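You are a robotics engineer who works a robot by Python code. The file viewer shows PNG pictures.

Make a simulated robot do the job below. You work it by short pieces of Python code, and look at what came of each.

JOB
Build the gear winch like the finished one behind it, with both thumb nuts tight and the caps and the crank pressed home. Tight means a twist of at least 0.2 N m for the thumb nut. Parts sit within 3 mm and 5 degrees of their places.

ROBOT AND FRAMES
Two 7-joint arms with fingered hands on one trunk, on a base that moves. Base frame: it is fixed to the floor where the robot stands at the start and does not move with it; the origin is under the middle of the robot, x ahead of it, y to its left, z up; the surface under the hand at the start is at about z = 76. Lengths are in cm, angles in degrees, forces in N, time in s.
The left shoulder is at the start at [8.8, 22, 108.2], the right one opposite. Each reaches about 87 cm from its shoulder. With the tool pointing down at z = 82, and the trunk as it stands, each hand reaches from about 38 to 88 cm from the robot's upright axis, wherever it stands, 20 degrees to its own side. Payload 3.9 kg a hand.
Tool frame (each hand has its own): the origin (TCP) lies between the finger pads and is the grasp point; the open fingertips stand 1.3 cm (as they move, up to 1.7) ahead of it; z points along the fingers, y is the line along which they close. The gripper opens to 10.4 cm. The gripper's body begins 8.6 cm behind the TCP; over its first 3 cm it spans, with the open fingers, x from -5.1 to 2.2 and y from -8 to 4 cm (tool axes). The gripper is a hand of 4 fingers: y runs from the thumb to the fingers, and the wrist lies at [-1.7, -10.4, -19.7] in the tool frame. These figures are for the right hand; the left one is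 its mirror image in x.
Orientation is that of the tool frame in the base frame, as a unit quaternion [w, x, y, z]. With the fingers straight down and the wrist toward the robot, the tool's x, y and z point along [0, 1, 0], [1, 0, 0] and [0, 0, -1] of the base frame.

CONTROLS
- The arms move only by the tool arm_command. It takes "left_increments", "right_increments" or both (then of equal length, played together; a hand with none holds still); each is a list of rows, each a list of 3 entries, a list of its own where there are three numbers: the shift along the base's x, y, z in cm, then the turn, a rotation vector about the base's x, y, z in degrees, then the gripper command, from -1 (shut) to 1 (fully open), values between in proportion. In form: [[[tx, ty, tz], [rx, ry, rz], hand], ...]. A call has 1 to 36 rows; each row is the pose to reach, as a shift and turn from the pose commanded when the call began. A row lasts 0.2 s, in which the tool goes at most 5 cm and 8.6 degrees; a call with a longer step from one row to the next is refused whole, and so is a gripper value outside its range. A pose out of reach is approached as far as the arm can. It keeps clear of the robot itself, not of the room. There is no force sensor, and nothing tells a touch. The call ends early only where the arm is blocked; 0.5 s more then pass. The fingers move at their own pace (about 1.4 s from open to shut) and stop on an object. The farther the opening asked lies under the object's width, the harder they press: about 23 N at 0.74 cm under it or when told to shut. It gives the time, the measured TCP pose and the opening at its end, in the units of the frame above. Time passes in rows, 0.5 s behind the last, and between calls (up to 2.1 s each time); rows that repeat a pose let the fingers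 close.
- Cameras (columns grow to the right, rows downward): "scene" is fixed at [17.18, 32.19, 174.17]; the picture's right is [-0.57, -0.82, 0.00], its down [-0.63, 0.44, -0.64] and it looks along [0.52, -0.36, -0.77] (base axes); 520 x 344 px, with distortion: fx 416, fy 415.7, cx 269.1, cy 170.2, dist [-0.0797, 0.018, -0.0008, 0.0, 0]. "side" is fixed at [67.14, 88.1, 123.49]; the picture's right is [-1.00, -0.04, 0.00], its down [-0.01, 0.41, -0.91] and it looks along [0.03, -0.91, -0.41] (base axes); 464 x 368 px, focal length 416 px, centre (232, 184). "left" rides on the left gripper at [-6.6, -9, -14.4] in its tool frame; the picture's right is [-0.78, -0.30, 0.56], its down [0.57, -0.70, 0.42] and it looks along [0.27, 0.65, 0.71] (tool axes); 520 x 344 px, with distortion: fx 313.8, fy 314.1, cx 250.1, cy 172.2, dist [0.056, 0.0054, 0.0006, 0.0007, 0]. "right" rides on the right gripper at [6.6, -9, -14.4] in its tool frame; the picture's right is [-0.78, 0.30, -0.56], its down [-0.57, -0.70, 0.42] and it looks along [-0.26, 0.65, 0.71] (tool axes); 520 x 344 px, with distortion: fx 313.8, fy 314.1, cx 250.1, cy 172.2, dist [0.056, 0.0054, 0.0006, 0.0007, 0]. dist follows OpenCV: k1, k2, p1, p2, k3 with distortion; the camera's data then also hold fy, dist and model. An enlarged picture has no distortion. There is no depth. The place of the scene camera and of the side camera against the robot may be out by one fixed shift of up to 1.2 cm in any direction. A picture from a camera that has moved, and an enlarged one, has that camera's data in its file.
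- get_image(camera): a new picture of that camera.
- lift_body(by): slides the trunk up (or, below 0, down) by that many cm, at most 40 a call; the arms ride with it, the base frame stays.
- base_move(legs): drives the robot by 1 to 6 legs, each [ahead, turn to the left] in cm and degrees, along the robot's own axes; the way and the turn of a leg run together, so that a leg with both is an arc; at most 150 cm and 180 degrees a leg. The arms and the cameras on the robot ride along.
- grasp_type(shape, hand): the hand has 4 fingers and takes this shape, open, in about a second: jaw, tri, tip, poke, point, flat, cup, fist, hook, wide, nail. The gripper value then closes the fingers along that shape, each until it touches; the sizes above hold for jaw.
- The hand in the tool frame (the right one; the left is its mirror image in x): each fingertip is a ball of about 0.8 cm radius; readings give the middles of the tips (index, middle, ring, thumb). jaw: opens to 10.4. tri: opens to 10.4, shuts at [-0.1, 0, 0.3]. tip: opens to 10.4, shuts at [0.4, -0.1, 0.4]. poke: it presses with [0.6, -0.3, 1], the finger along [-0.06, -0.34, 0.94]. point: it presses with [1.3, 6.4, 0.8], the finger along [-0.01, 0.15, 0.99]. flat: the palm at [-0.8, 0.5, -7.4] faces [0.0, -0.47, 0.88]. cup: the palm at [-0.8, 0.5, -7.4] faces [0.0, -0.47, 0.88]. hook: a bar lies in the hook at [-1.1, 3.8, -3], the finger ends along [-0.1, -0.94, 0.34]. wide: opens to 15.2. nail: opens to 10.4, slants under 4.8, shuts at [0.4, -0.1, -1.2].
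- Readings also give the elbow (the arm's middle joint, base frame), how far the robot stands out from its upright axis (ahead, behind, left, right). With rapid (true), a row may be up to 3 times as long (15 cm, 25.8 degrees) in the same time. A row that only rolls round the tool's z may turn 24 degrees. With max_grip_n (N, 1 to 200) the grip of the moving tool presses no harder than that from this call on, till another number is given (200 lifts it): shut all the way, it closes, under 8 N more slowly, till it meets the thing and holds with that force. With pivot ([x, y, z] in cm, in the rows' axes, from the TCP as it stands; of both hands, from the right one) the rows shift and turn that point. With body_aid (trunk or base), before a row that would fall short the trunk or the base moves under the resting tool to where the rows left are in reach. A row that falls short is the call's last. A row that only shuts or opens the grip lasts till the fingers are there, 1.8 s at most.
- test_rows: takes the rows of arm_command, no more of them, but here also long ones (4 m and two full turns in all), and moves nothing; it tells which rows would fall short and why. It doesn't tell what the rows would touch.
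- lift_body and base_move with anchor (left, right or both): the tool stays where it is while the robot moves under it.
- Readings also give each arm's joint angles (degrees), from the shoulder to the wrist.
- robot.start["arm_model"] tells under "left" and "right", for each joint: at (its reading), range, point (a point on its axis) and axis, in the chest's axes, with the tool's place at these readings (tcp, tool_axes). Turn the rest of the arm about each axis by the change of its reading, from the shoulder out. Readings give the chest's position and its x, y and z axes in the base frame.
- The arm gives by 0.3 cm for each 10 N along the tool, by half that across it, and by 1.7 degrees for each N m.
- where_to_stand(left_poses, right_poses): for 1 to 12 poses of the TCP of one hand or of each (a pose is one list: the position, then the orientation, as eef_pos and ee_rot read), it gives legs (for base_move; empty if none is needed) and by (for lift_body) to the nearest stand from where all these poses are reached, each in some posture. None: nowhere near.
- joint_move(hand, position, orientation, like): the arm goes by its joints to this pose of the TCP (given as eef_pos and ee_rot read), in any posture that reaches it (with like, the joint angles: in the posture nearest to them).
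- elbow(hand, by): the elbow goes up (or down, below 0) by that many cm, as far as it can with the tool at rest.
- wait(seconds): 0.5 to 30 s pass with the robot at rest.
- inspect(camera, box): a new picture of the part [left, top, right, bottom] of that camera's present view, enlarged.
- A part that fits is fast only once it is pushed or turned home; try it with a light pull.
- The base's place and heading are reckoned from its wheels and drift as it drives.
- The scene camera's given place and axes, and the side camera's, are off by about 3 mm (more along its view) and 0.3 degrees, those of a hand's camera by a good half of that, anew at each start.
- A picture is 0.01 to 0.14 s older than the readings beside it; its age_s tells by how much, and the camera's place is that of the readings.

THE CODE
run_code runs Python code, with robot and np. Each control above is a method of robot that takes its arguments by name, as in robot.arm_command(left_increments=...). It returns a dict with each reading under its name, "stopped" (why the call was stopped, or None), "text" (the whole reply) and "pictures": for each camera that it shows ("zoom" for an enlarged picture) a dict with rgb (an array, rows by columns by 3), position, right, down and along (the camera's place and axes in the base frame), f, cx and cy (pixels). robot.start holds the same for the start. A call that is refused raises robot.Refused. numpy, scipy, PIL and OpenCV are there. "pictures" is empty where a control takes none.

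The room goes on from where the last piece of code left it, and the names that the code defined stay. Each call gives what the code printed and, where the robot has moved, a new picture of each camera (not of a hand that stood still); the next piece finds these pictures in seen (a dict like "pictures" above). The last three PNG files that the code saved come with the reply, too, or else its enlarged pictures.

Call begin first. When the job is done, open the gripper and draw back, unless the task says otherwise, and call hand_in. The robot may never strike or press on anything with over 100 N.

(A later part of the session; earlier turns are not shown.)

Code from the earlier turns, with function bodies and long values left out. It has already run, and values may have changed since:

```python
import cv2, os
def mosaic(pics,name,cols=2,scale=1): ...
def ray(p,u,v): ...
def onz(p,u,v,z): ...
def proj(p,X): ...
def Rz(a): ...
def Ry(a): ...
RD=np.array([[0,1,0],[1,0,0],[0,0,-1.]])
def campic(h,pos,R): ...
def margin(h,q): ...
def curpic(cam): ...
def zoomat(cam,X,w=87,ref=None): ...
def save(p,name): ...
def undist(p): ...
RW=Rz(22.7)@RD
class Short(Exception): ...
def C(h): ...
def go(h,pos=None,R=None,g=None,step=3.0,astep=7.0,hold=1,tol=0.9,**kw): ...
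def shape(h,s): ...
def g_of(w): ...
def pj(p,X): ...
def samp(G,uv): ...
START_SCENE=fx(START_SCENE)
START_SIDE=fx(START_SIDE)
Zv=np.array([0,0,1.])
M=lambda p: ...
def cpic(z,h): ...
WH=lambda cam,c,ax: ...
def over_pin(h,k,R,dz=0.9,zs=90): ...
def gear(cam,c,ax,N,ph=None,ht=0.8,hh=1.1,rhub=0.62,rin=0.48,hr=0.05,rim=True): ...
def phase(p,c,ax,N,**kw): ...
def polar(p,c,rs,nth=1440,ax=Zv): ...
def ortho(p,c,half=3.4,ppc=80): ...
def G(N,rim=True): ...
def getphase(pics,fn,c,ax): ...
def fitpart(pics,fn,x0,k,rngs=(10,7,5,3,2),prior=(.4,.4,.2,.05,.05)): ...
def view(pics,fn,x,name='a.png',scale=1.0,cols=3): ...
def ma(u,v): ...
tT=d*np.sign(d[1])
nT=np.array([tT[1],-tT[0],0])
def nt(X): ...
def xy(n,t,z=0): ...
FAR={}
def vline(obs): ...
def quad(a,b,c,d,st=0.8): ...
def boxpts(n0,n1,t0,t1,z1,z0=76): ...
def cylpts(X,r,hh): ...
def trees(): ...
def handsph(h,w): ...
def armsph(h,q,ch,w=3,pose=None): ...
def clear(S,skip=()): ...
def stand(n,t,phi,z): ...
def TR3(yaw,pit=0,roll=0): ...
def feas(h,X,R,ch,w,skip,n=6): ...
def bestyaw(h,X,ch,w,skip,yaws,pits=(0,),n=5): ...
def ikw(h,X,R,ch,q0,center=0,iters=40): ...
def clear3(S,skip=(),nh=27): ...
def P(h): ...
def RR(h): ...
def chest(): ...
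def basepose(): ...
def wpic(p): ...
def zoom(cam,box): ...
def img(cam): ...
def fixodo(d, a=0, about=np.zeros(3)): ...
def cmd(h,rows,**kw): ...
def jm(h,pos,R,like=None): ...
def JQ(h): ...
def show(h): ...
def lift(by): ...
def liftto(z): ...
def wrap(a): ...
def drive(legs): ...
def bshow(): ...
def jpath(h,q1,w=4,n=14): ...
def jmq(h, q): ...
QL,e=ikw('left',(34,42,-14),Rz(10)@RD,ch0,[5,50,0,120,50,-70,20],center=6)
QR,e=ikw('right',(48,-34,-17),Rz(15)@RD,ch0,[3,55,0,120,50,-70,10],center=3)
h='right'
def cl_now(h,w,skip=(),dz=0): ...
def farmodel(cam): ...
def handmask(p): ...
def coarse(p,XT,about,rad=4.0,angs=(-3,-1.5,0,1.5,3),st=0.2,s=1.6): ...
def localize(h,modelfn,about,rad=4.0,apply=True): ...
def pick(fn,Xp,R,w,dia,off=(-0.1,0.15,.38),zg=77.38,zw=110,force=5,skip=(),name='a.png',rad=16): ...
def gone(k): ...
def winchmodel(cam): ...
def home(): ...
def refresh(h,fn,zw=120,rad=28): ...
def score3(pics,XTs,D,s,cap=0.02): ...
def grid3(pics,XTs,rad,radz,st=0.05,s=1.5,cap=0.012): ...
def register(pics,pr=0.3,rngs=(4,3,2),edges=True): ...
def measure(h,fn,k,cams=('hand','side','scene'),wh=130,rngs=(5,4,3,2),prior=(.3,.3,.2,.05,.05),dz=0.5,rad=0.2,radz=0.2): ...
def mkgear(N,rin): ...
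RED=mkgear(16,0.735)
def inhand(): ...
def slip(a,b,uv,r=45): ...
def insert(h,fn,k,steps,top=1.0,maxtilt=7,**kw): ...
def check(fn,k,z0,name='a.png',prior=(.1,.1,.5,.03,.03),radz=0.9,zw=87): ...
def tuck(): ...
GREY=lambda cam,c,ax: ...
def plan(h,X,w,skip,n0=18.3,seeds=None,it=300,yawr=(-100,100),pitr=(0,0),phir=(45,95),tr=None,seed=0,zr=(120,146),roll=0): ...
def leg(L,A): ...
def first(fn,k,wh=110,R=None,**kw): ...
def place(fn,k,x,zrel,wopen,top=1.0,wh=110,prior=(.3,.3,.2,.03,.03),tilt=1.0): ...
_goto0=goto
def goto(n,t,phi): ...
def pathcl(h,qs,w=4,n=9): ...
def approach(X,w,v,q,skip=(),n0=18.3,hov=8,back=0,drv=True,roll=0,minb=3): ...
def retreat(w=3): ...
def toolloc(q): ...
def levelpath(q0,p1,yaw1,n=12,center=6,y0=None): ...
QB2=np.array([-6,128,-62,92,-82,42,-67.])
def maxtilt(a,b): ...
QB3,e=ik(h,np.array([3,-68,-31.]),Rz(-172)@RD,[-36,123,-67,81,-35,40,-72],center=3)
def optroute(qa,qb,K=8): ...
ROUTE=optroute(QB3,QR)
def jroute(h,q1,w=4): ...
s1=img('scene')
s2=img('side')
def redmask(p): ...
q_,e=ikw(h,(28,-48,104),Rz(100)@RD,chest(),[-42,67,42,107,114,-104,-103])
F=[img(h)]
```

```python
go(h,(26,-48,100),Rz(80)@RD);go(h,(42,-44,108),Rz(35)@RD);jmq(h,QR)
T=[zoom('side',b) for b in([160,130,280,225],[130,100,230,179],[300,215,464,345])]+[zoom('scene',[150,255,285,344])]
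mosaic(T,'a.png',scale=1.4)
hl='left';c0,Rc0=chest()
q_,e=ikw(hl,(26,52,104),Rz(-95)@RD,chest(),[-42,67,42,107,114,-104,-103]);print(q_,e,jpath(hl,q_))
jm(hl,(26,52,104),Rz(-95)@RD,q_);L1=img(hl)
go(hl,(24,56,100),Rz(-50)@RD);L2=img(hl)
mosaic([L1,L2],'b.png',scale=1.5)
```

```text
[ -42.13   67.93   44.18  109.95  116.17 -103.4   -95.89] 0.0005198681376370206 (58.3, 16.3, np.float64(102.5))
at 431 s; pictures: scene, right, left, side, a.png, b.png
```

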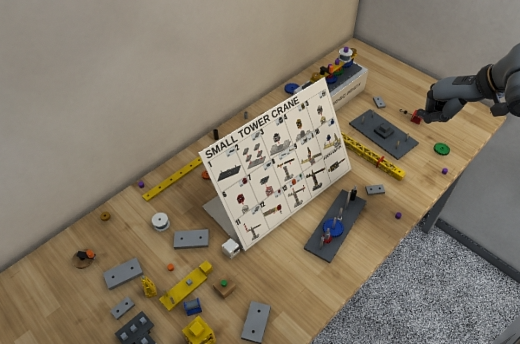

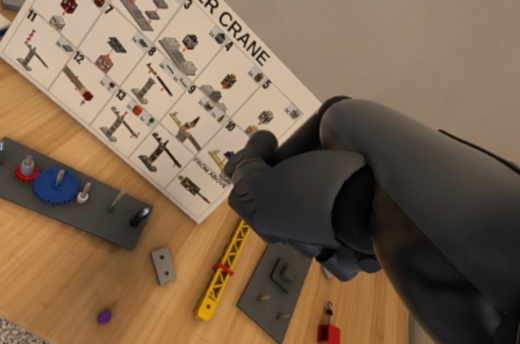

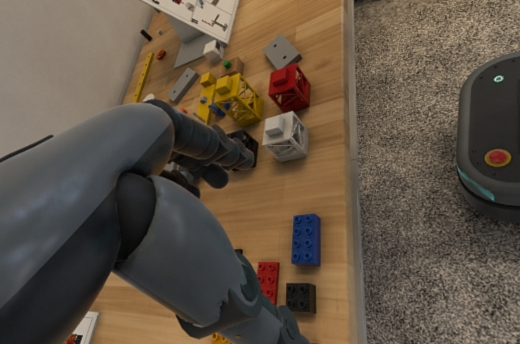

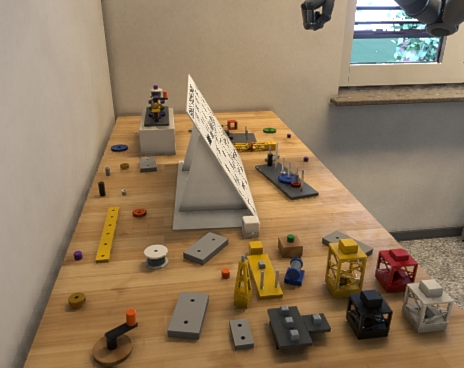

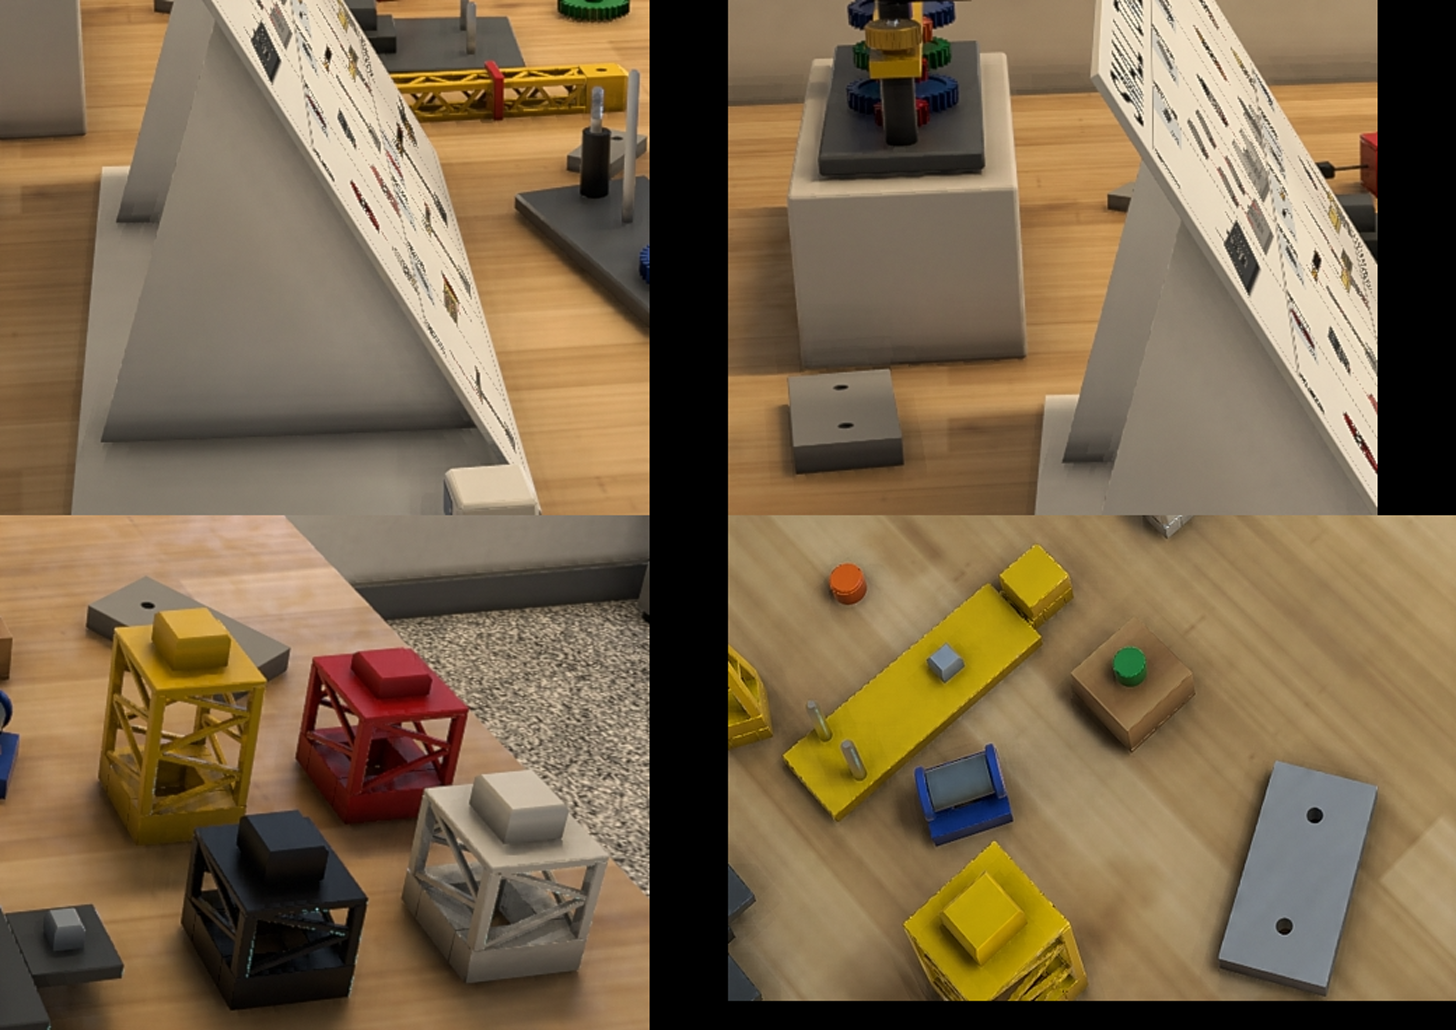

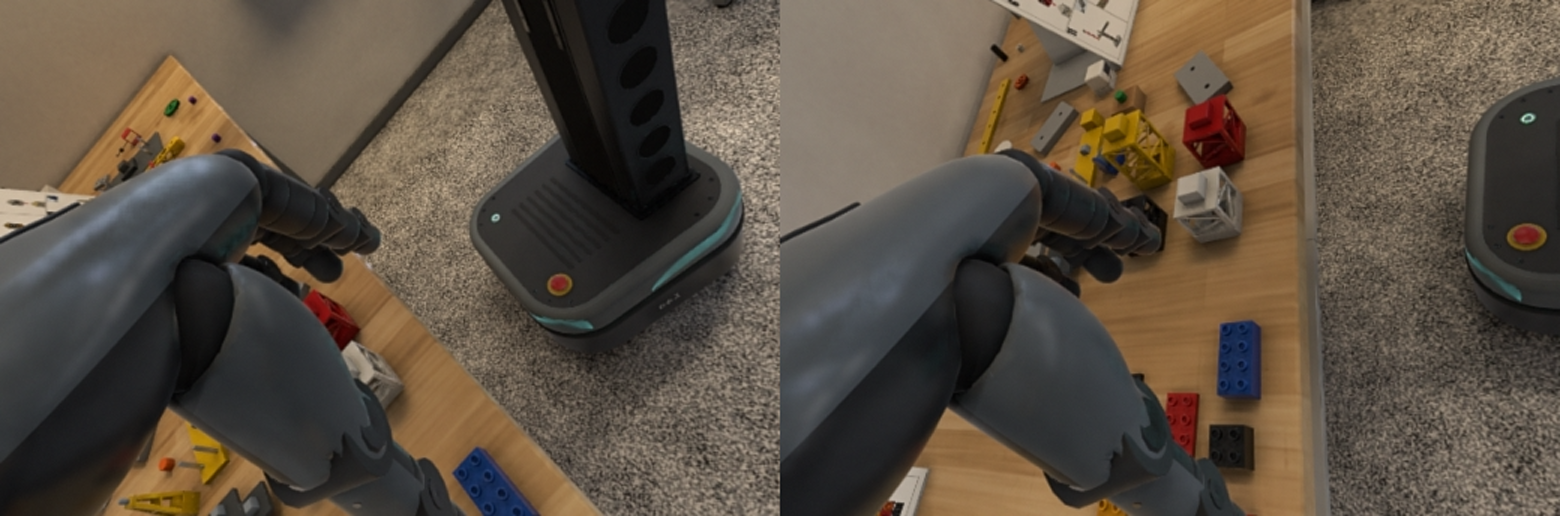

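```python
shape(hl,'fist');Ls=[]
go(hl,(18,58,104),Rz(-5)@RD);Ls.append(img(hl))
go(hl,(10,66,104),Rz(50)@RD);Ls.append(img(hl));show(hl)
go(hl,(28,55,110),Rz(10)@RD);go(hl,(40,48,114),Rz(50)@RD);Ls.append(img(hl));jmq(hl,QL)
go(h,(36,-48,104),Rz(0)@RD);go(h,(20,-52,100),Rz(-10)@RD);Ls.append(img(h))
go(h,(10,-52,72),Rz(5)@Ry(-10)@RD);Ls.append(img(h));show(h)
go(h,(12,-50,64),Rz(45)@Ry(-10)@RD);Ls.append(img(h));show(h)
mosaic(Ls,'a.png',scale=1.45)
```

```text
left [  9.94  65.94 104.09] nt [22.05 62.93] open 0.0 J [-47, 16, 67, 130, 52, -78, 6]
right [ 10.12 -51.93  72.1 ] nt [  0.27 -52.91] open 0.01 J [-42, 7, 48, 89, 88, -63, -90]
right [ 11.98 -50.03  63.97] nt [  2.45 -51.38] open 0.01 J [-22, 27, 37, 49, 87, -80, -127]
at 451 s; pictures: scene, right, left, side, a.png
```

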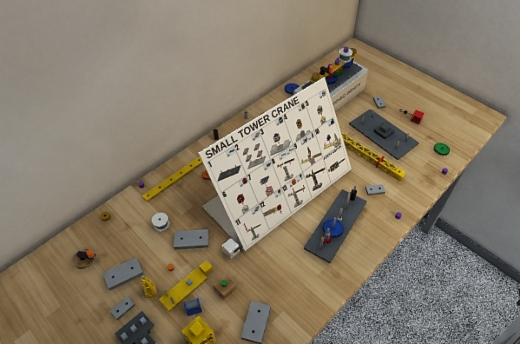

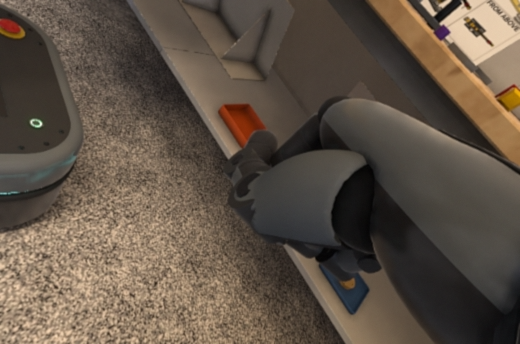

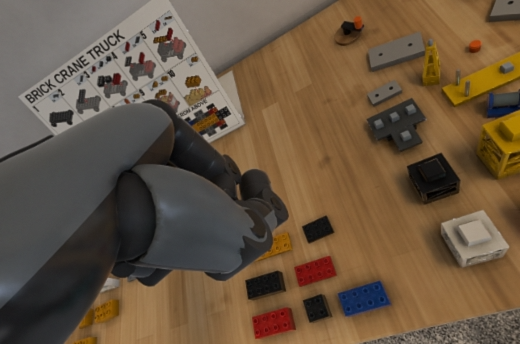

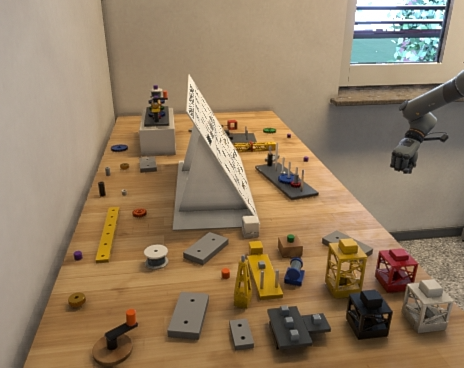

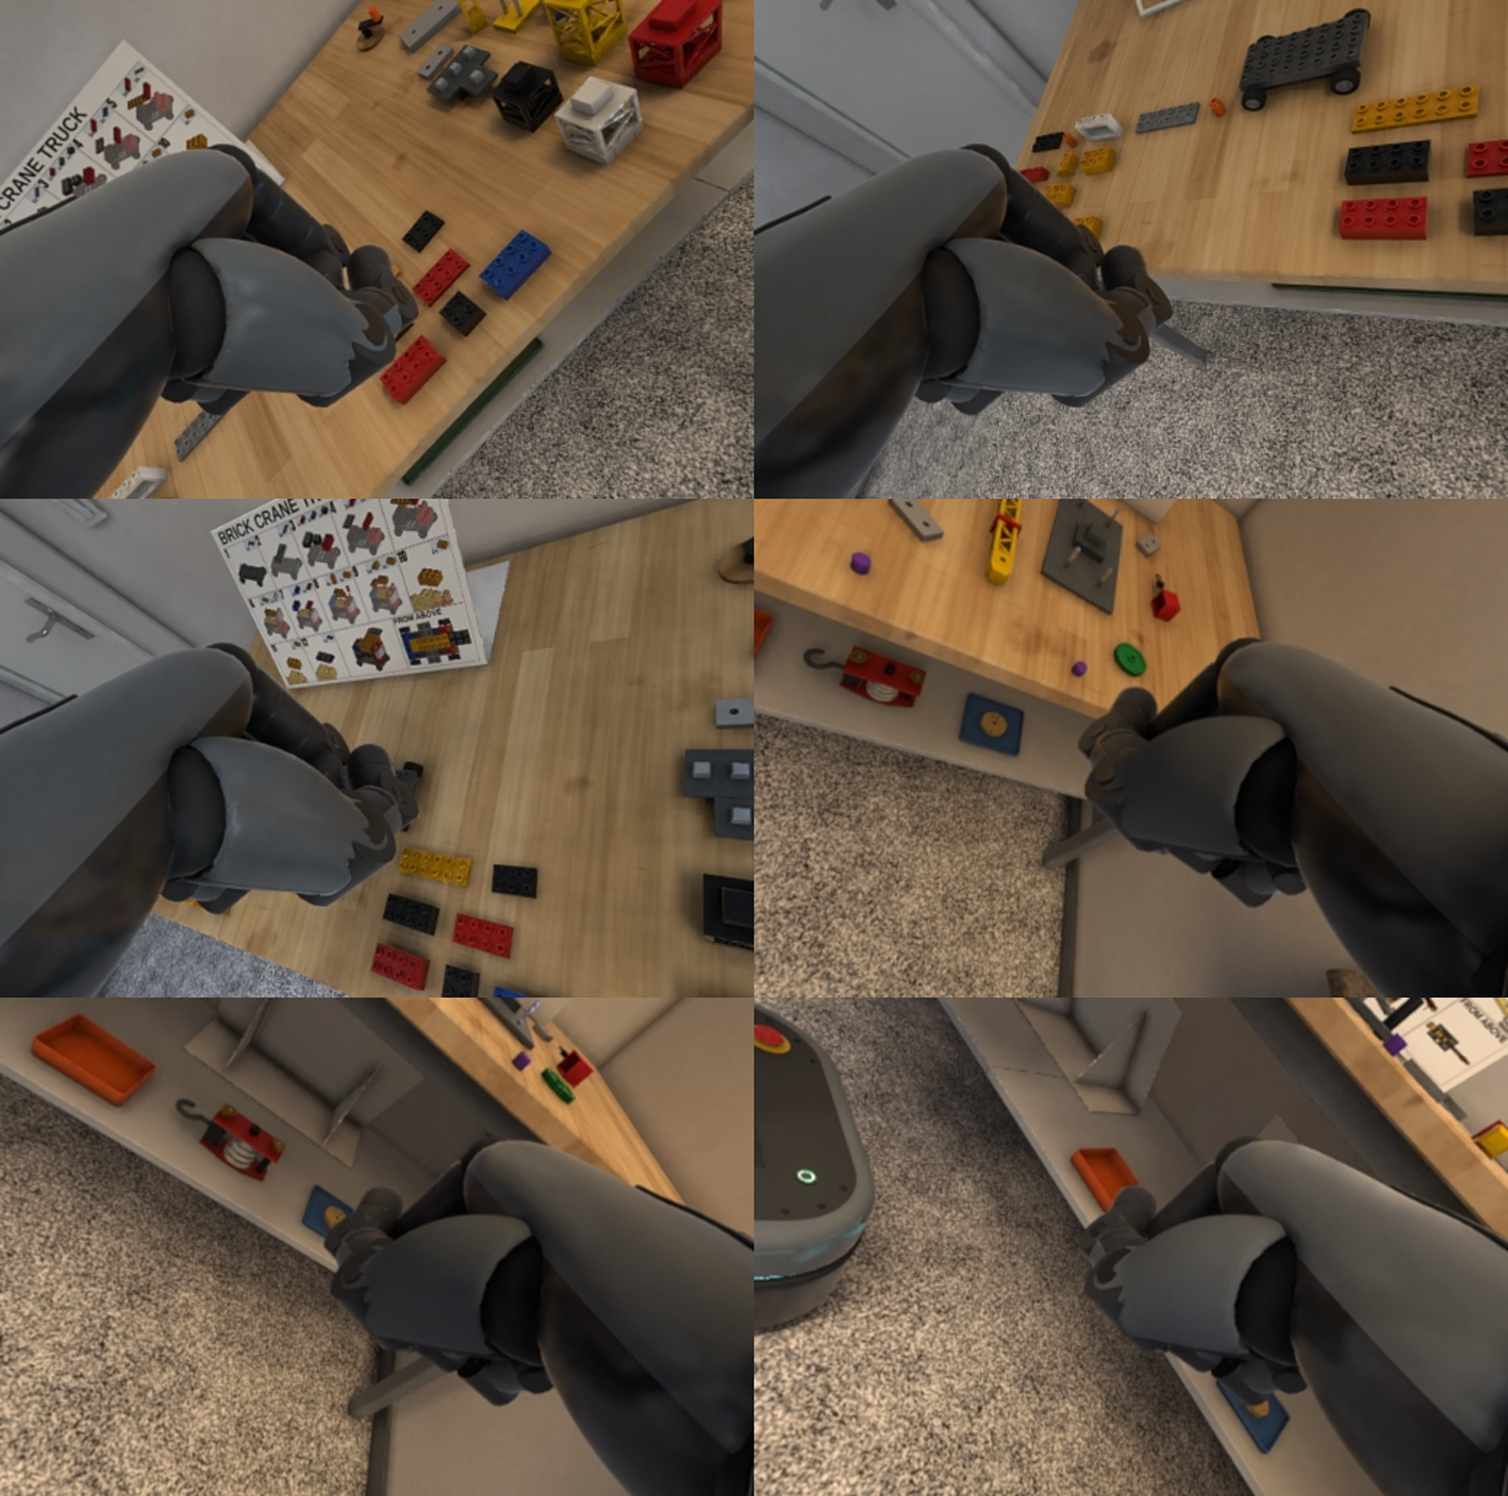

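```python
go(h,(20,-52,96),Rz(15)@RD);go(h,(40,-44,108),Rz(15)@RD);jmq(h,QR)
def visible(c,X):
    X=np.atleast_2d(X);uv=pj(c,X);z=(X-c['position'])@c['along'];return (z>3)&(uv[:,0]>12)&(uv[:,1]>10)&(uv[:,1]<334)&((uv[:,0]<215)|((uv[:,1]<85)&(uv[:,0]<505)))
def lookplan(targets,ch,box,seeds,n=6000,seed=0,minc=7,camok=lambda c:True,tilt=35):
    rs=np.random.RandomState(seed);out=[]
    for i in range(n):
        X=xy(*[rs.uniform(*b) for b in box]);R=TR3(rs.uniform(-180,180),rs.uniform(-tilt,tilt),rs.uniform(-tilt,tilt));c=campic(h,X,R)
        if not camok(c['position']): continue
        vis=visible(c,targets).mean()
        if vis<0.7: continue
        for q0 in seeds:
            q,e=ikw(h,X,R,ch,q0,center=3)
            if e<0.1 and margin(h,q)>10:
                cl=clear3(armsph(h,q,ch,3))
                if min(cl[0]*1.5,cl[1],cl[3])>minc: out.append((vis-0.002*np.abs(q-q0).max(),q,cl,nt(c['position']),c['position'][2]))
        if len(out)>25: break
    return sorted(out,key=lambda o:-o[0])
TG=np.array([xy(n_,t_,77) for n_ in(66,72,80) for t_ in(-38,-26,-14)])
LP=lookplan(TG,stand(18.3,-31,90,146),((80,99),(-50,0),(110,130)),[QB3,ROUTE[2],QR],camok=lambda c:(c@nT-66)*27.6/(c[2]-76)>13.5)
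for o in LP[:4]: print(round(o[0],2),o[1].round(0),o[2:],toolloc(o[1]))
```

```text
0.95 [-15. 118. -64.  75. -15.  68. -40.] ((6.9, 7.9, 'board', 19.0), array([ 95.43, -13.88]), np.float64(126.50692928020118)) (array([ 19.1, -66.1, -33.8]), 142, 21)
0.93 [-15. 118. -65.  75. -15.  68. -40.] ((6.9, 7.9, 'board', 19.0), array([ 95.43, -13.88]), np.float64(126.50692928020118)) (array([ 19.1, -66.1, -33.8]), 142, 21)
0.93 [-15. 121. -55.  68. -15.  79. -32.] ((5.5, 15.4, 'board', 99.0), array([96.89, -8.46]), np.float64(134.1621201900766)) (array([ 25.9, -68. , -26.2]), 137, 23)
0.92 [-13. 121. -56.  68. -16.  79. -31.] ((5.5, 15.4, 'board', 99.0), array([96.89, -8.46]), np.float64(134.1621201900766)) (array([ 25.9, -68. , -26.2]), 137, 23)
at 457 s; pictures: scene, right, side
```

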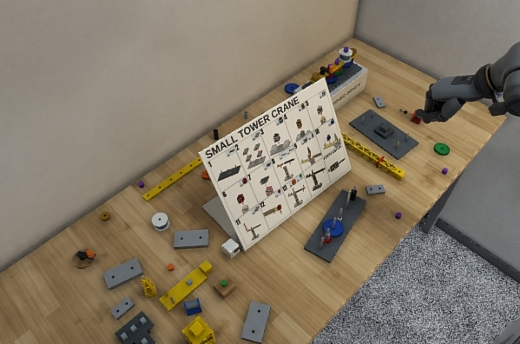

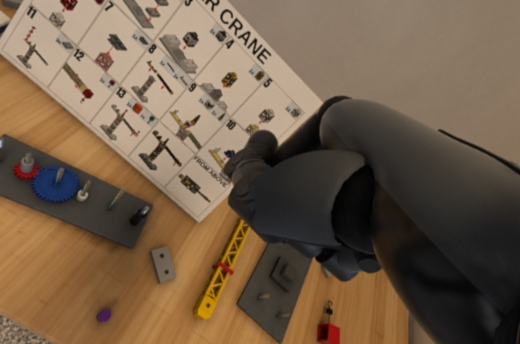

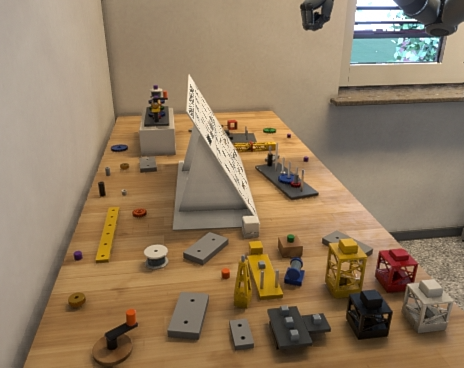

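```python
liftto(135);goto(18.3,-31,90);liftto(146);jroute(h,QB3);Ls=[img(h)];o=localize(h,farmodel,FAR['white2']);bshow()
print(jpath(h,LP[2][1]));jmq(h,LP[2][1]);Ls+=[img(h),img('left')]
z=zoomat(h,xy(75,-26,77),260);Ls.append(z)
mosaic(Ls,'a.png',scale=1.45)
```

```text
base nt [18.79  0.14] phi 87.0 chest z 135.0
base nt [ 18.64 -30.7 ] phi 89.7 chest z 135.1
 loc [-0.28  0.27 -0.3 ] ratio 1.39 [108]
base nt [ 18.9  -31.41] phi 90.0 chest z 146.0
(5.3, 12.4, np.float64(113.3))
at 480 s; pictures: scene, right, left, side, a.png
```

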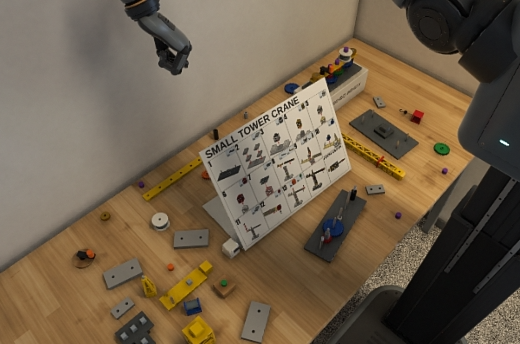

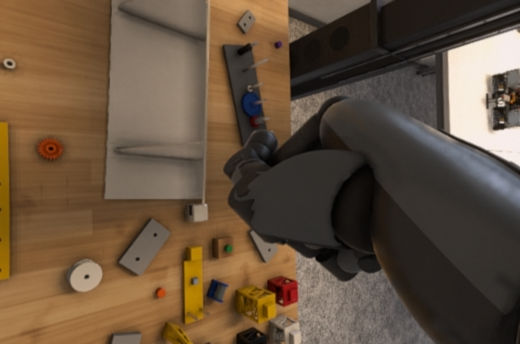

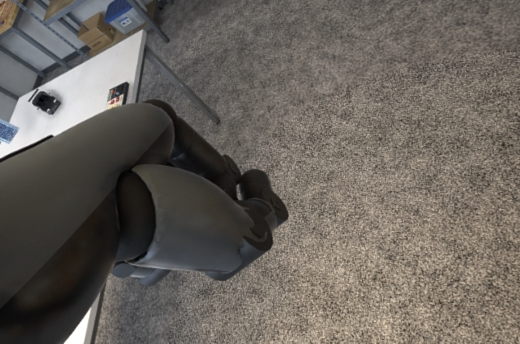

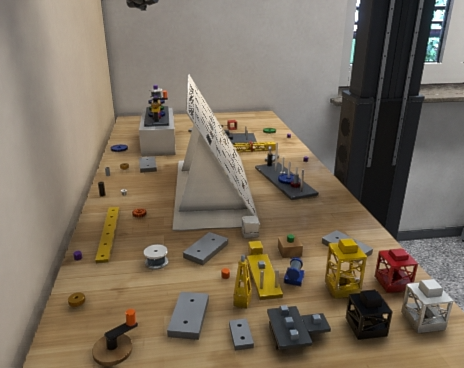

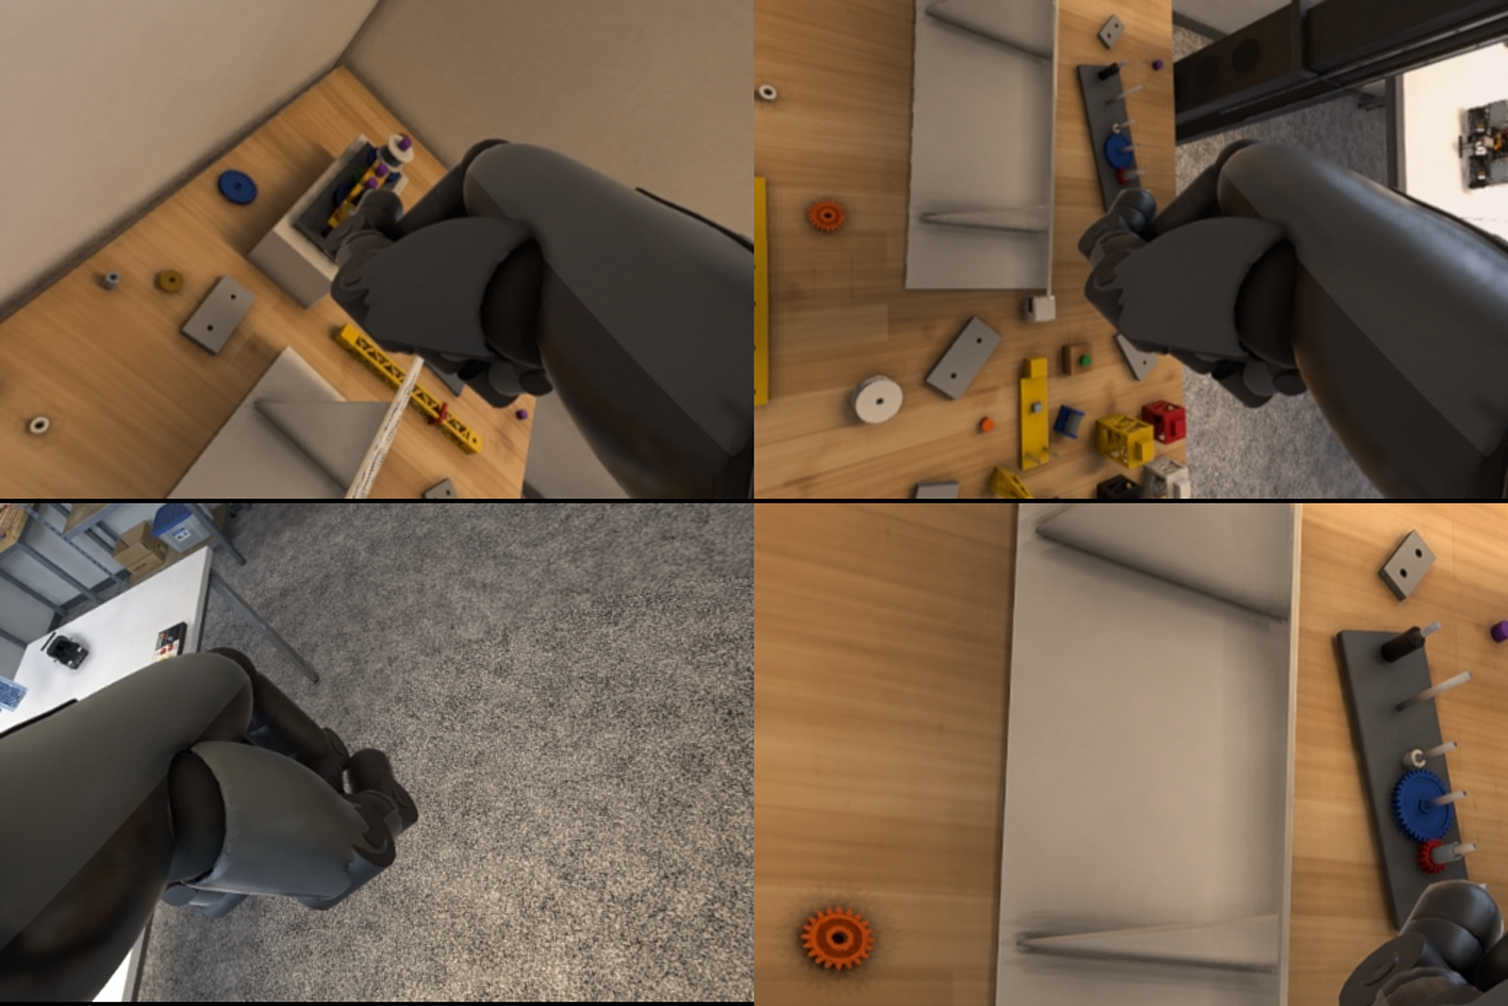

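```python
jmq(h,QB3);jroute(h,QR);liftto(130)
FLOOR=[]
def floorshot(hh):
    p=undist(img(hh));p['hand']=hh;FLOOR.append(p);m=redmask(p);n,l,st,c=cv2.connectedComponentsWithStats(m);out=[]
    for i in range(1,n):
        o,d=ray(p,*c[i])
        if d[2]<-0.03:
            X=onz(p,*c[i],0.5);D=np.linalg.norm(X-o);sz=np.sqrt(st[i,4])*D/314
            if 0.7<sz<3.5 and st[i,4]>=3: out.append((c[i].round().astype(int).tolist(),nt(X).round().tolist(),round(sz,1)))
    print(len(FLOOR)-1,out);return p
def floormap(pics,ppc=3):
    ns=np.arange(110,-170,-1/ppc);ts=np.arange(190,-110,-1/ppc);N_,T_=np.meshgrid(ns,ts,indexing='ij');X=N_[...,None]*nT+T_[...,None]*tT;out=np.zeros(N_.shape+(3,),np.uint8);bd=np.full(N_.shape,1e9)
    for p in pics:
        uv=pj(p,X.reshape(-1,3)).reshape(N_.shape+(2,));D=np.linalg.norm(X-p['position'],axis=-1);z=(X-p['position'])@p['along']
        m=handmask(p);m=m if p['hand']=='right' else np.roll(m[:,::-1],-19,axis=1);m=m.copy();m[:,:12]=0;m[:,-12:]=0;m[:8]=0;m[-8:]=0
        ok=(samp(m.astype(np.float32),uv)>0.99)&(z>1);I=samp(p['rgb'],uv)
        # leave out what the table top or the shelf hides
        for zz,n0_ in((76,35),(30,47)):
            if p['position'][2]>zz:
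                Y=X+(p['position']-X)*(zz/p['position'][2]);ok&=~((Y@nT>n0_)&(Y@tT<125))
        ok&=D<bd;out[ok]=I[ok];bd[ok]=D[ok]
    for n_ in range(100,-170,-50):
        cv2.putText(out,str(n_),(2,int((110-n_)*ppc)),0,.4,(0,255,255),1)
    for t_ in range(150,-110,-50): cv2.putText(out,str(t_),(int((190-t_)*ppc),12),0,.4,(0,255,255),1)
    return out
def rloc(X,yaw,pit=0):
    p,a=basepose();return p+Rz(a)@np.array([X[0],X[1],0])+Zv*X[2],Rz(a+yaw)@Ry(-pit)@RD
for X,yaw in(((36,44,106),-30),((36,44,106),10),((26,52,104),60),((5,62,102),100),((-10,62,102),140)):
    go(hl,*rloc(X,yaw));floorshot(hl)
show(hl)
save(floormap(FLOOR),'a.png')
```

```text
0 [([346, 14], [99.0, 112.0], np.float64(1.5)), ([358, 13], [100.0, 105.0], np.float64(1.5))]
1 []
left [-26.28  -1.99 105.78] nt [-26.19   2.94] open 0.0 J [14, -12, 48, 144, 0, -111, -30]

Traceback (most recent call last):
  File "code74", line 30, in <module>
    go(hl,*rloc(X,yaw));floorshot(hl)
    ~~^^^^^^^^^^^^^^^^^
  File "code20", line 22, in go
    show(h);print(r['text'][:300] if r.get('stopped') else '');sync(h);raise Short(f'{h} short {P(h)-pos} {ea:.1f}')
                                                                       ^^^^^^^^^^^^^^^^^^^^^^^^^^^^^^^^^^^^^^^^^^^^^
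Short: left short [5.24 9.5  1.78] 42.2
at 496 s; pictures: scene, right, left, side
```

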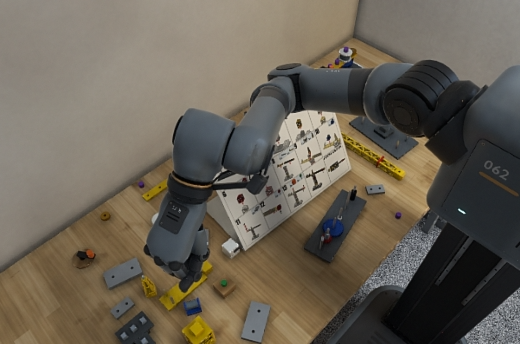

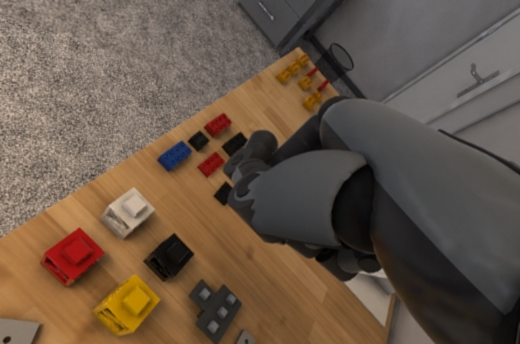

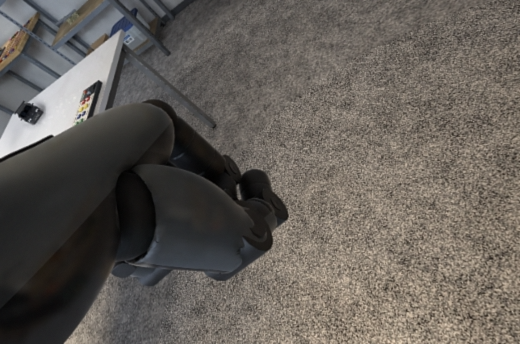

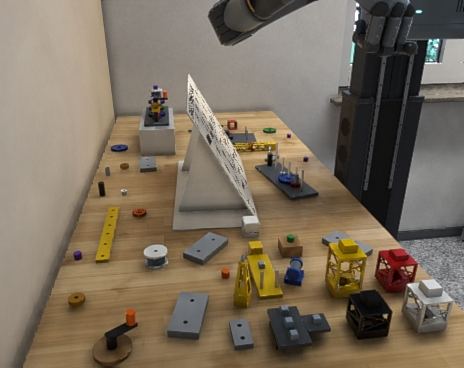

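```python
floorshot(h)
for X,yaw in(((40,56,102),50),((20,70,102),95),((-5,72,102),140),((-20,66,102),175)):
    try: go(hl,*rloc(X,yaw))
    except Short: break
    floorshot(hl)
show(hl)
FLOOR+= [dict(undist(p),hand='right') for p in F[:3]]+[dict(undist(p),hand='left') for p in (L1,L2)]
save(floormap(FLOOR),'a.png')
```

```text
2 []
3 []
4 [([124, 86], [-330.0, -162.0], np.float64(3.1))]
5 []
6 []
left [-36.93 -59.17 102.18] nt [-47.31 -51.25] open 0.0 J [-15, 20, 98, 96, -25, -106, 64]
at 505 s; pictures: scene, left, side, a.png
```

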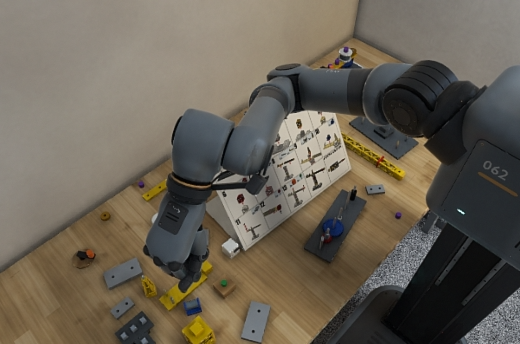

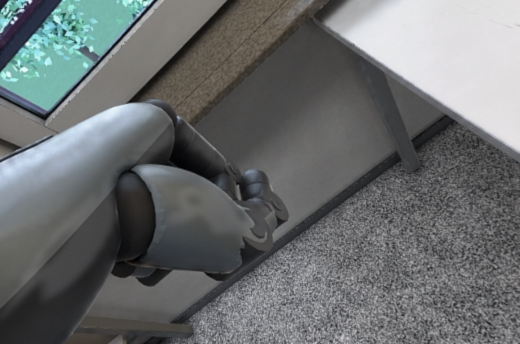

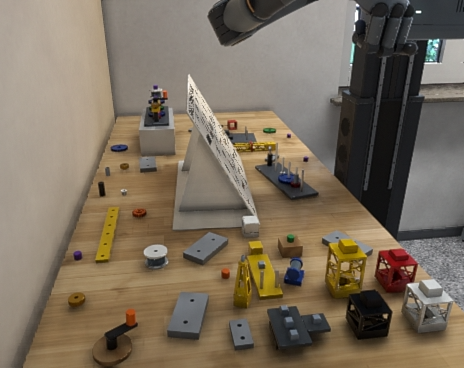

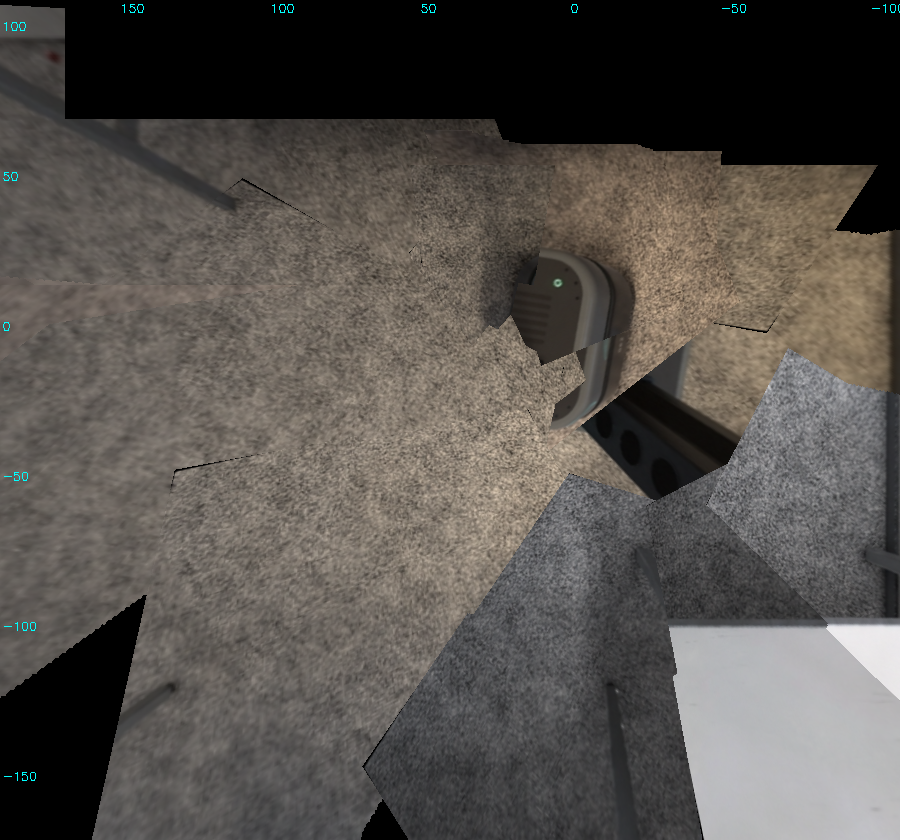

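```python
XR=xy(91,172,0.5)
for X,yaw in(((-5,72,102),140),((20,70,102),95),((40,56,102),50),((40,48,102),0),((44,44,100),-40)):
    go(hl,*rloc(X,yaw))
go(hl,*rloc((48,44,100),-40,15))
c=curpic(hl);print(proj(c,XR),[(i,pj(p,XR[None]).round()) for i,p in enumerate(FLOOR) if (XR-p['position'])@p['along']>0])
z=zoomat(hl,XR,87);z2=zoomat(hl,XR,260);mosaic([z,z2],'a.png',scale=1.4)
```

```text
[285.61 114.78] [(0, array([[267.,  26.]])), (1, array([[ 517., -109.]])), (2, array([[307., 170.]])), (3, array([[1986., -440.]])), (7, array([[327.,  84.]])), (8, array([[238., -10.]])), (9, array([[252.,  70.]])), (10, array([[3336., 5877.]])), (11, array([[222., 929.]]))]
at 516 s; pictures: scene, left, side, a.png
```

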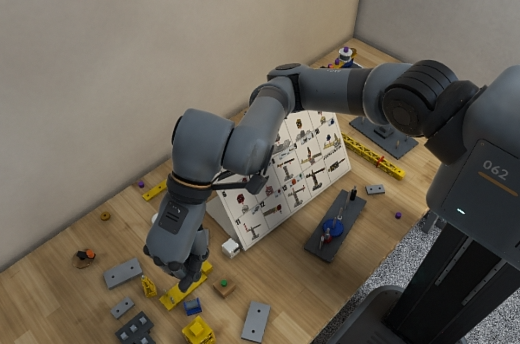

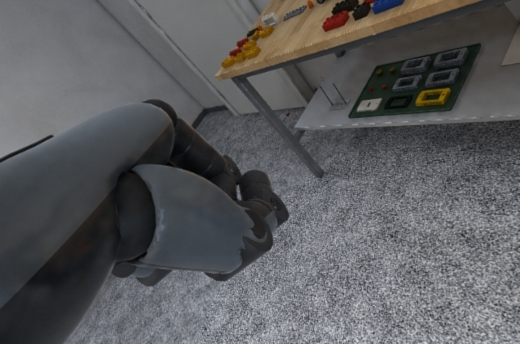

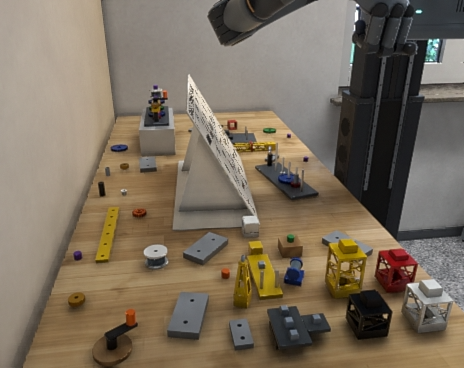

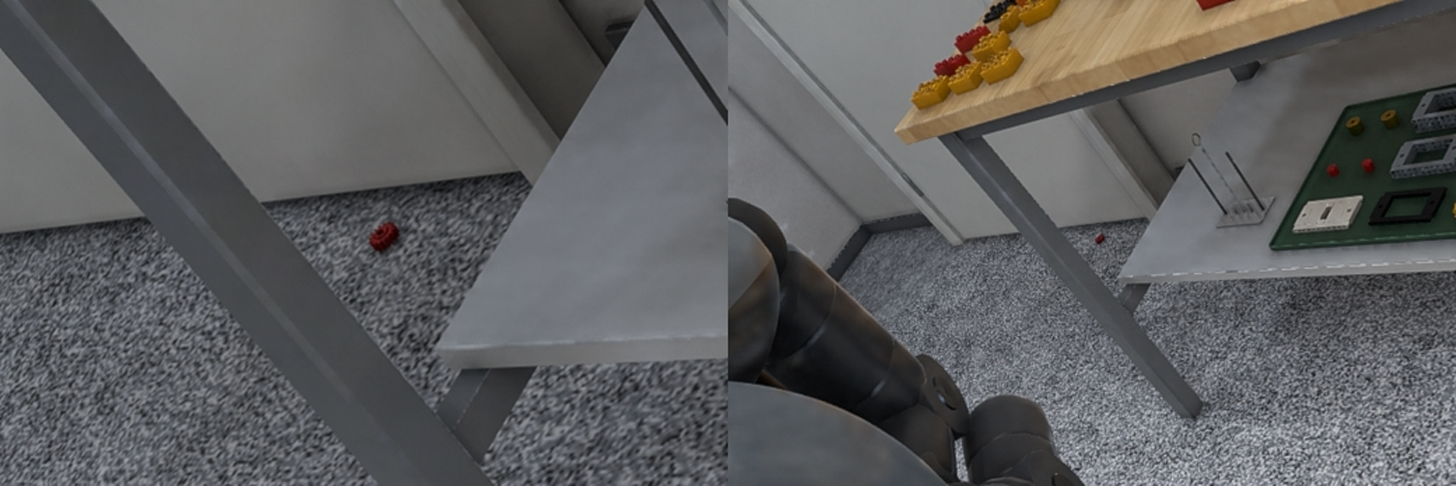

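```python
print(nt(onz(z,384/1.4,237/1.4,0.5)),[nt(onz(z2,(u-728)/1.4,v/1.4,0)).round() for u,v in((1192,415),(1150,218),(962,243),(868,232),(830,280))])
XR=onz(z,384/1.4,237/1.4,0.5)
go(hl,*rloc((40,48,106),0));jmq(hl,QL);liftto(135)
_goto0(10,110,90,back=False)
FLOOR=[];floorshot(hl);floorshot(h)
go(h,*rloc((50,-34,112),10,20));floorshot(h);go(hl,*rloc((44,44,112),0,15));floorshot(hl)
mosaic(FLOOR,'a.png',scale=1.3)
```

```text
[ 90.81 169.74] [array([ 41., 113.]), array([ 97., 157.]), array([ 96., 236.]), array([109., 310.]), array([ 84., 313.])]
base nt [ 11.76 107.67] phi 89.8 chest z 134.9
0 []
1 []
2 []
3 [([202, 87], [-132.0, 596.0], np.float64(3.4))]
at 533 s; pictures: scene, right, left, side, a.png
```

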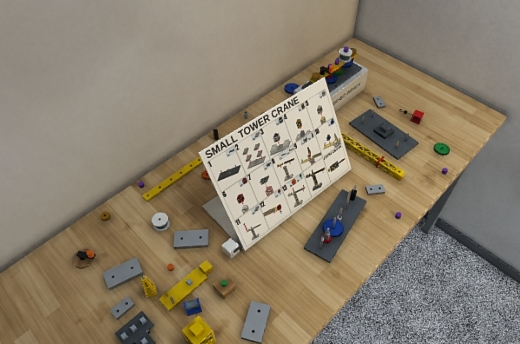

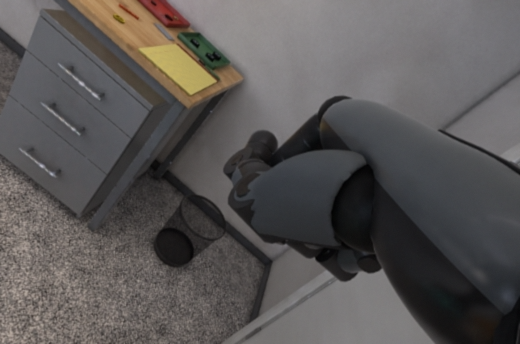

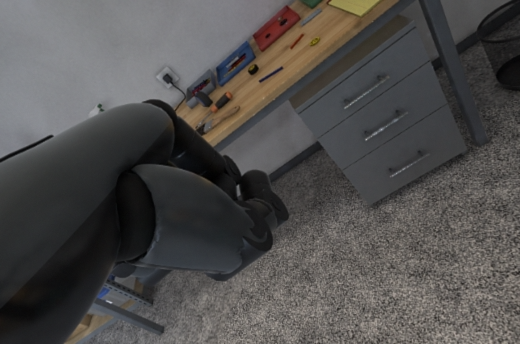

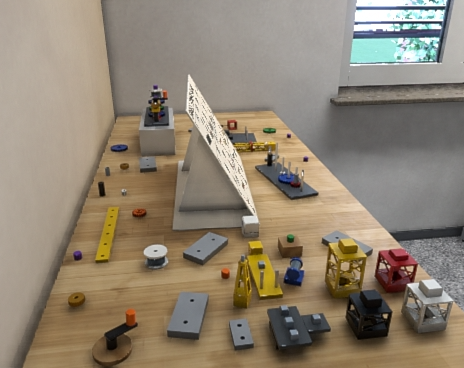

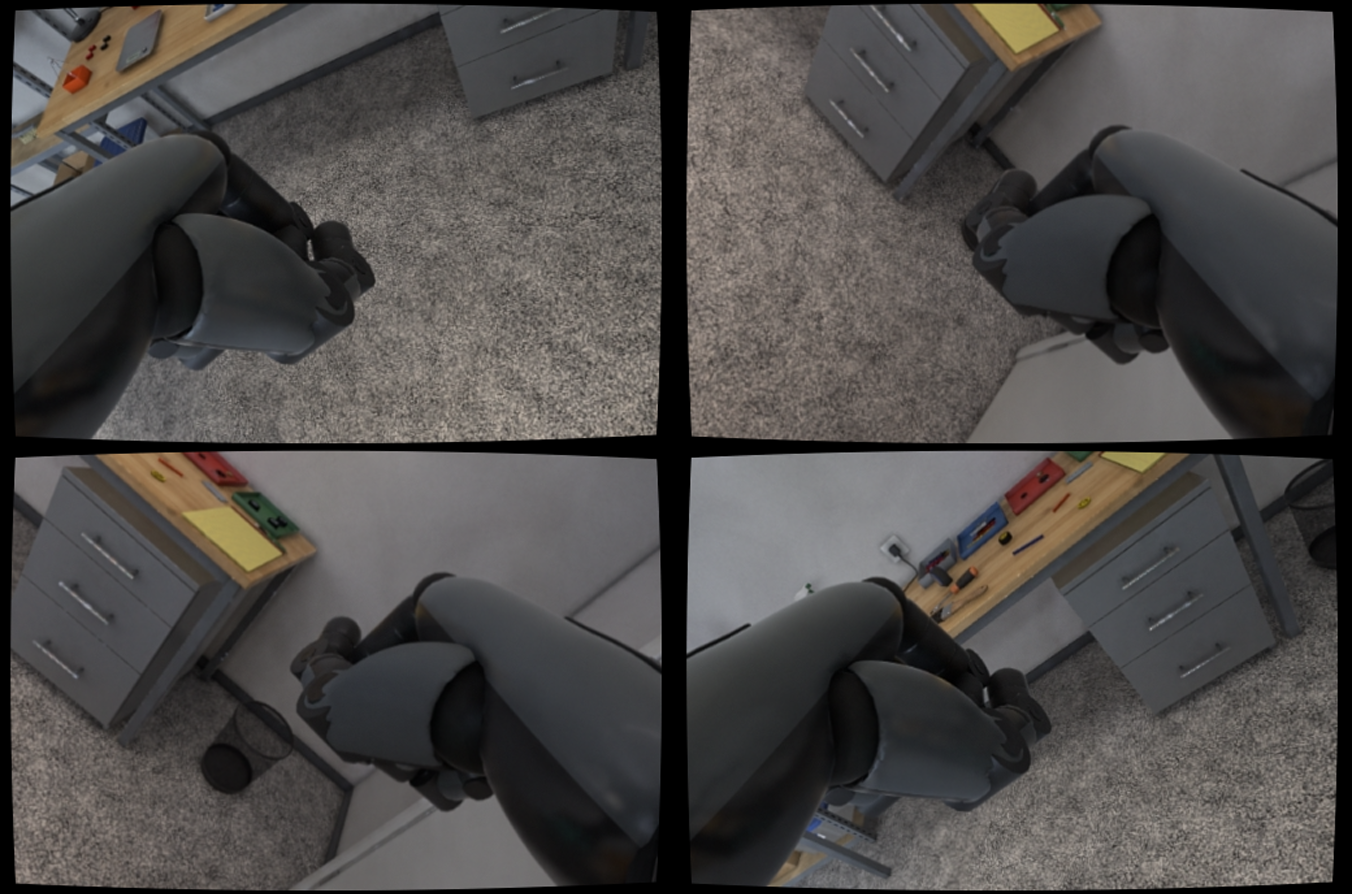

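```python
pp=FLOOR[2];print('desk leg',nt(onz(pp,125/1.3,742/1.3-344,0)),'basket',nt(onz(pp,227/1.3,768/1.3-344,0)),'corner',nt(onz(pp,346/1.3,790/1.3-344,0)),'door',nt(onz(pp,292/1.3,884/1.3-344,0)),nt(onz(FLOOR[1],(1016-676)/1.3,358/1.3,0)),nt(onz(FLOOR[1],(968-676)/1.3,438/1.3,0)),'drawers',nt(onz(FLOOR[0],476/1.3,120/1.3,0)))
jmq(h,QR);jmq(hl,QL)
_goto0(10,178,0,back=False)
go(h,*rloc((48,-28,108),10));p=undist(img(h));print(proj(p,XR));z=zoomat(h,XR,130)
mosaic([p,z],'a.png',scale=1.4)
```

```text
desk leg [ 21.28 243.12] basket [ 55.46 263.39] corner [110.29 301.61] door [ 98.9  239.85] [ 98.22 231.04] [ 98.43 196.32] drawers [-29.67 243.69]
base nt [ 10.37 177.93] phi 2.9 chest z 135.0
[ 90.62 226.14]
at 546 s; pictures: scene, right, left, side, a.png
```

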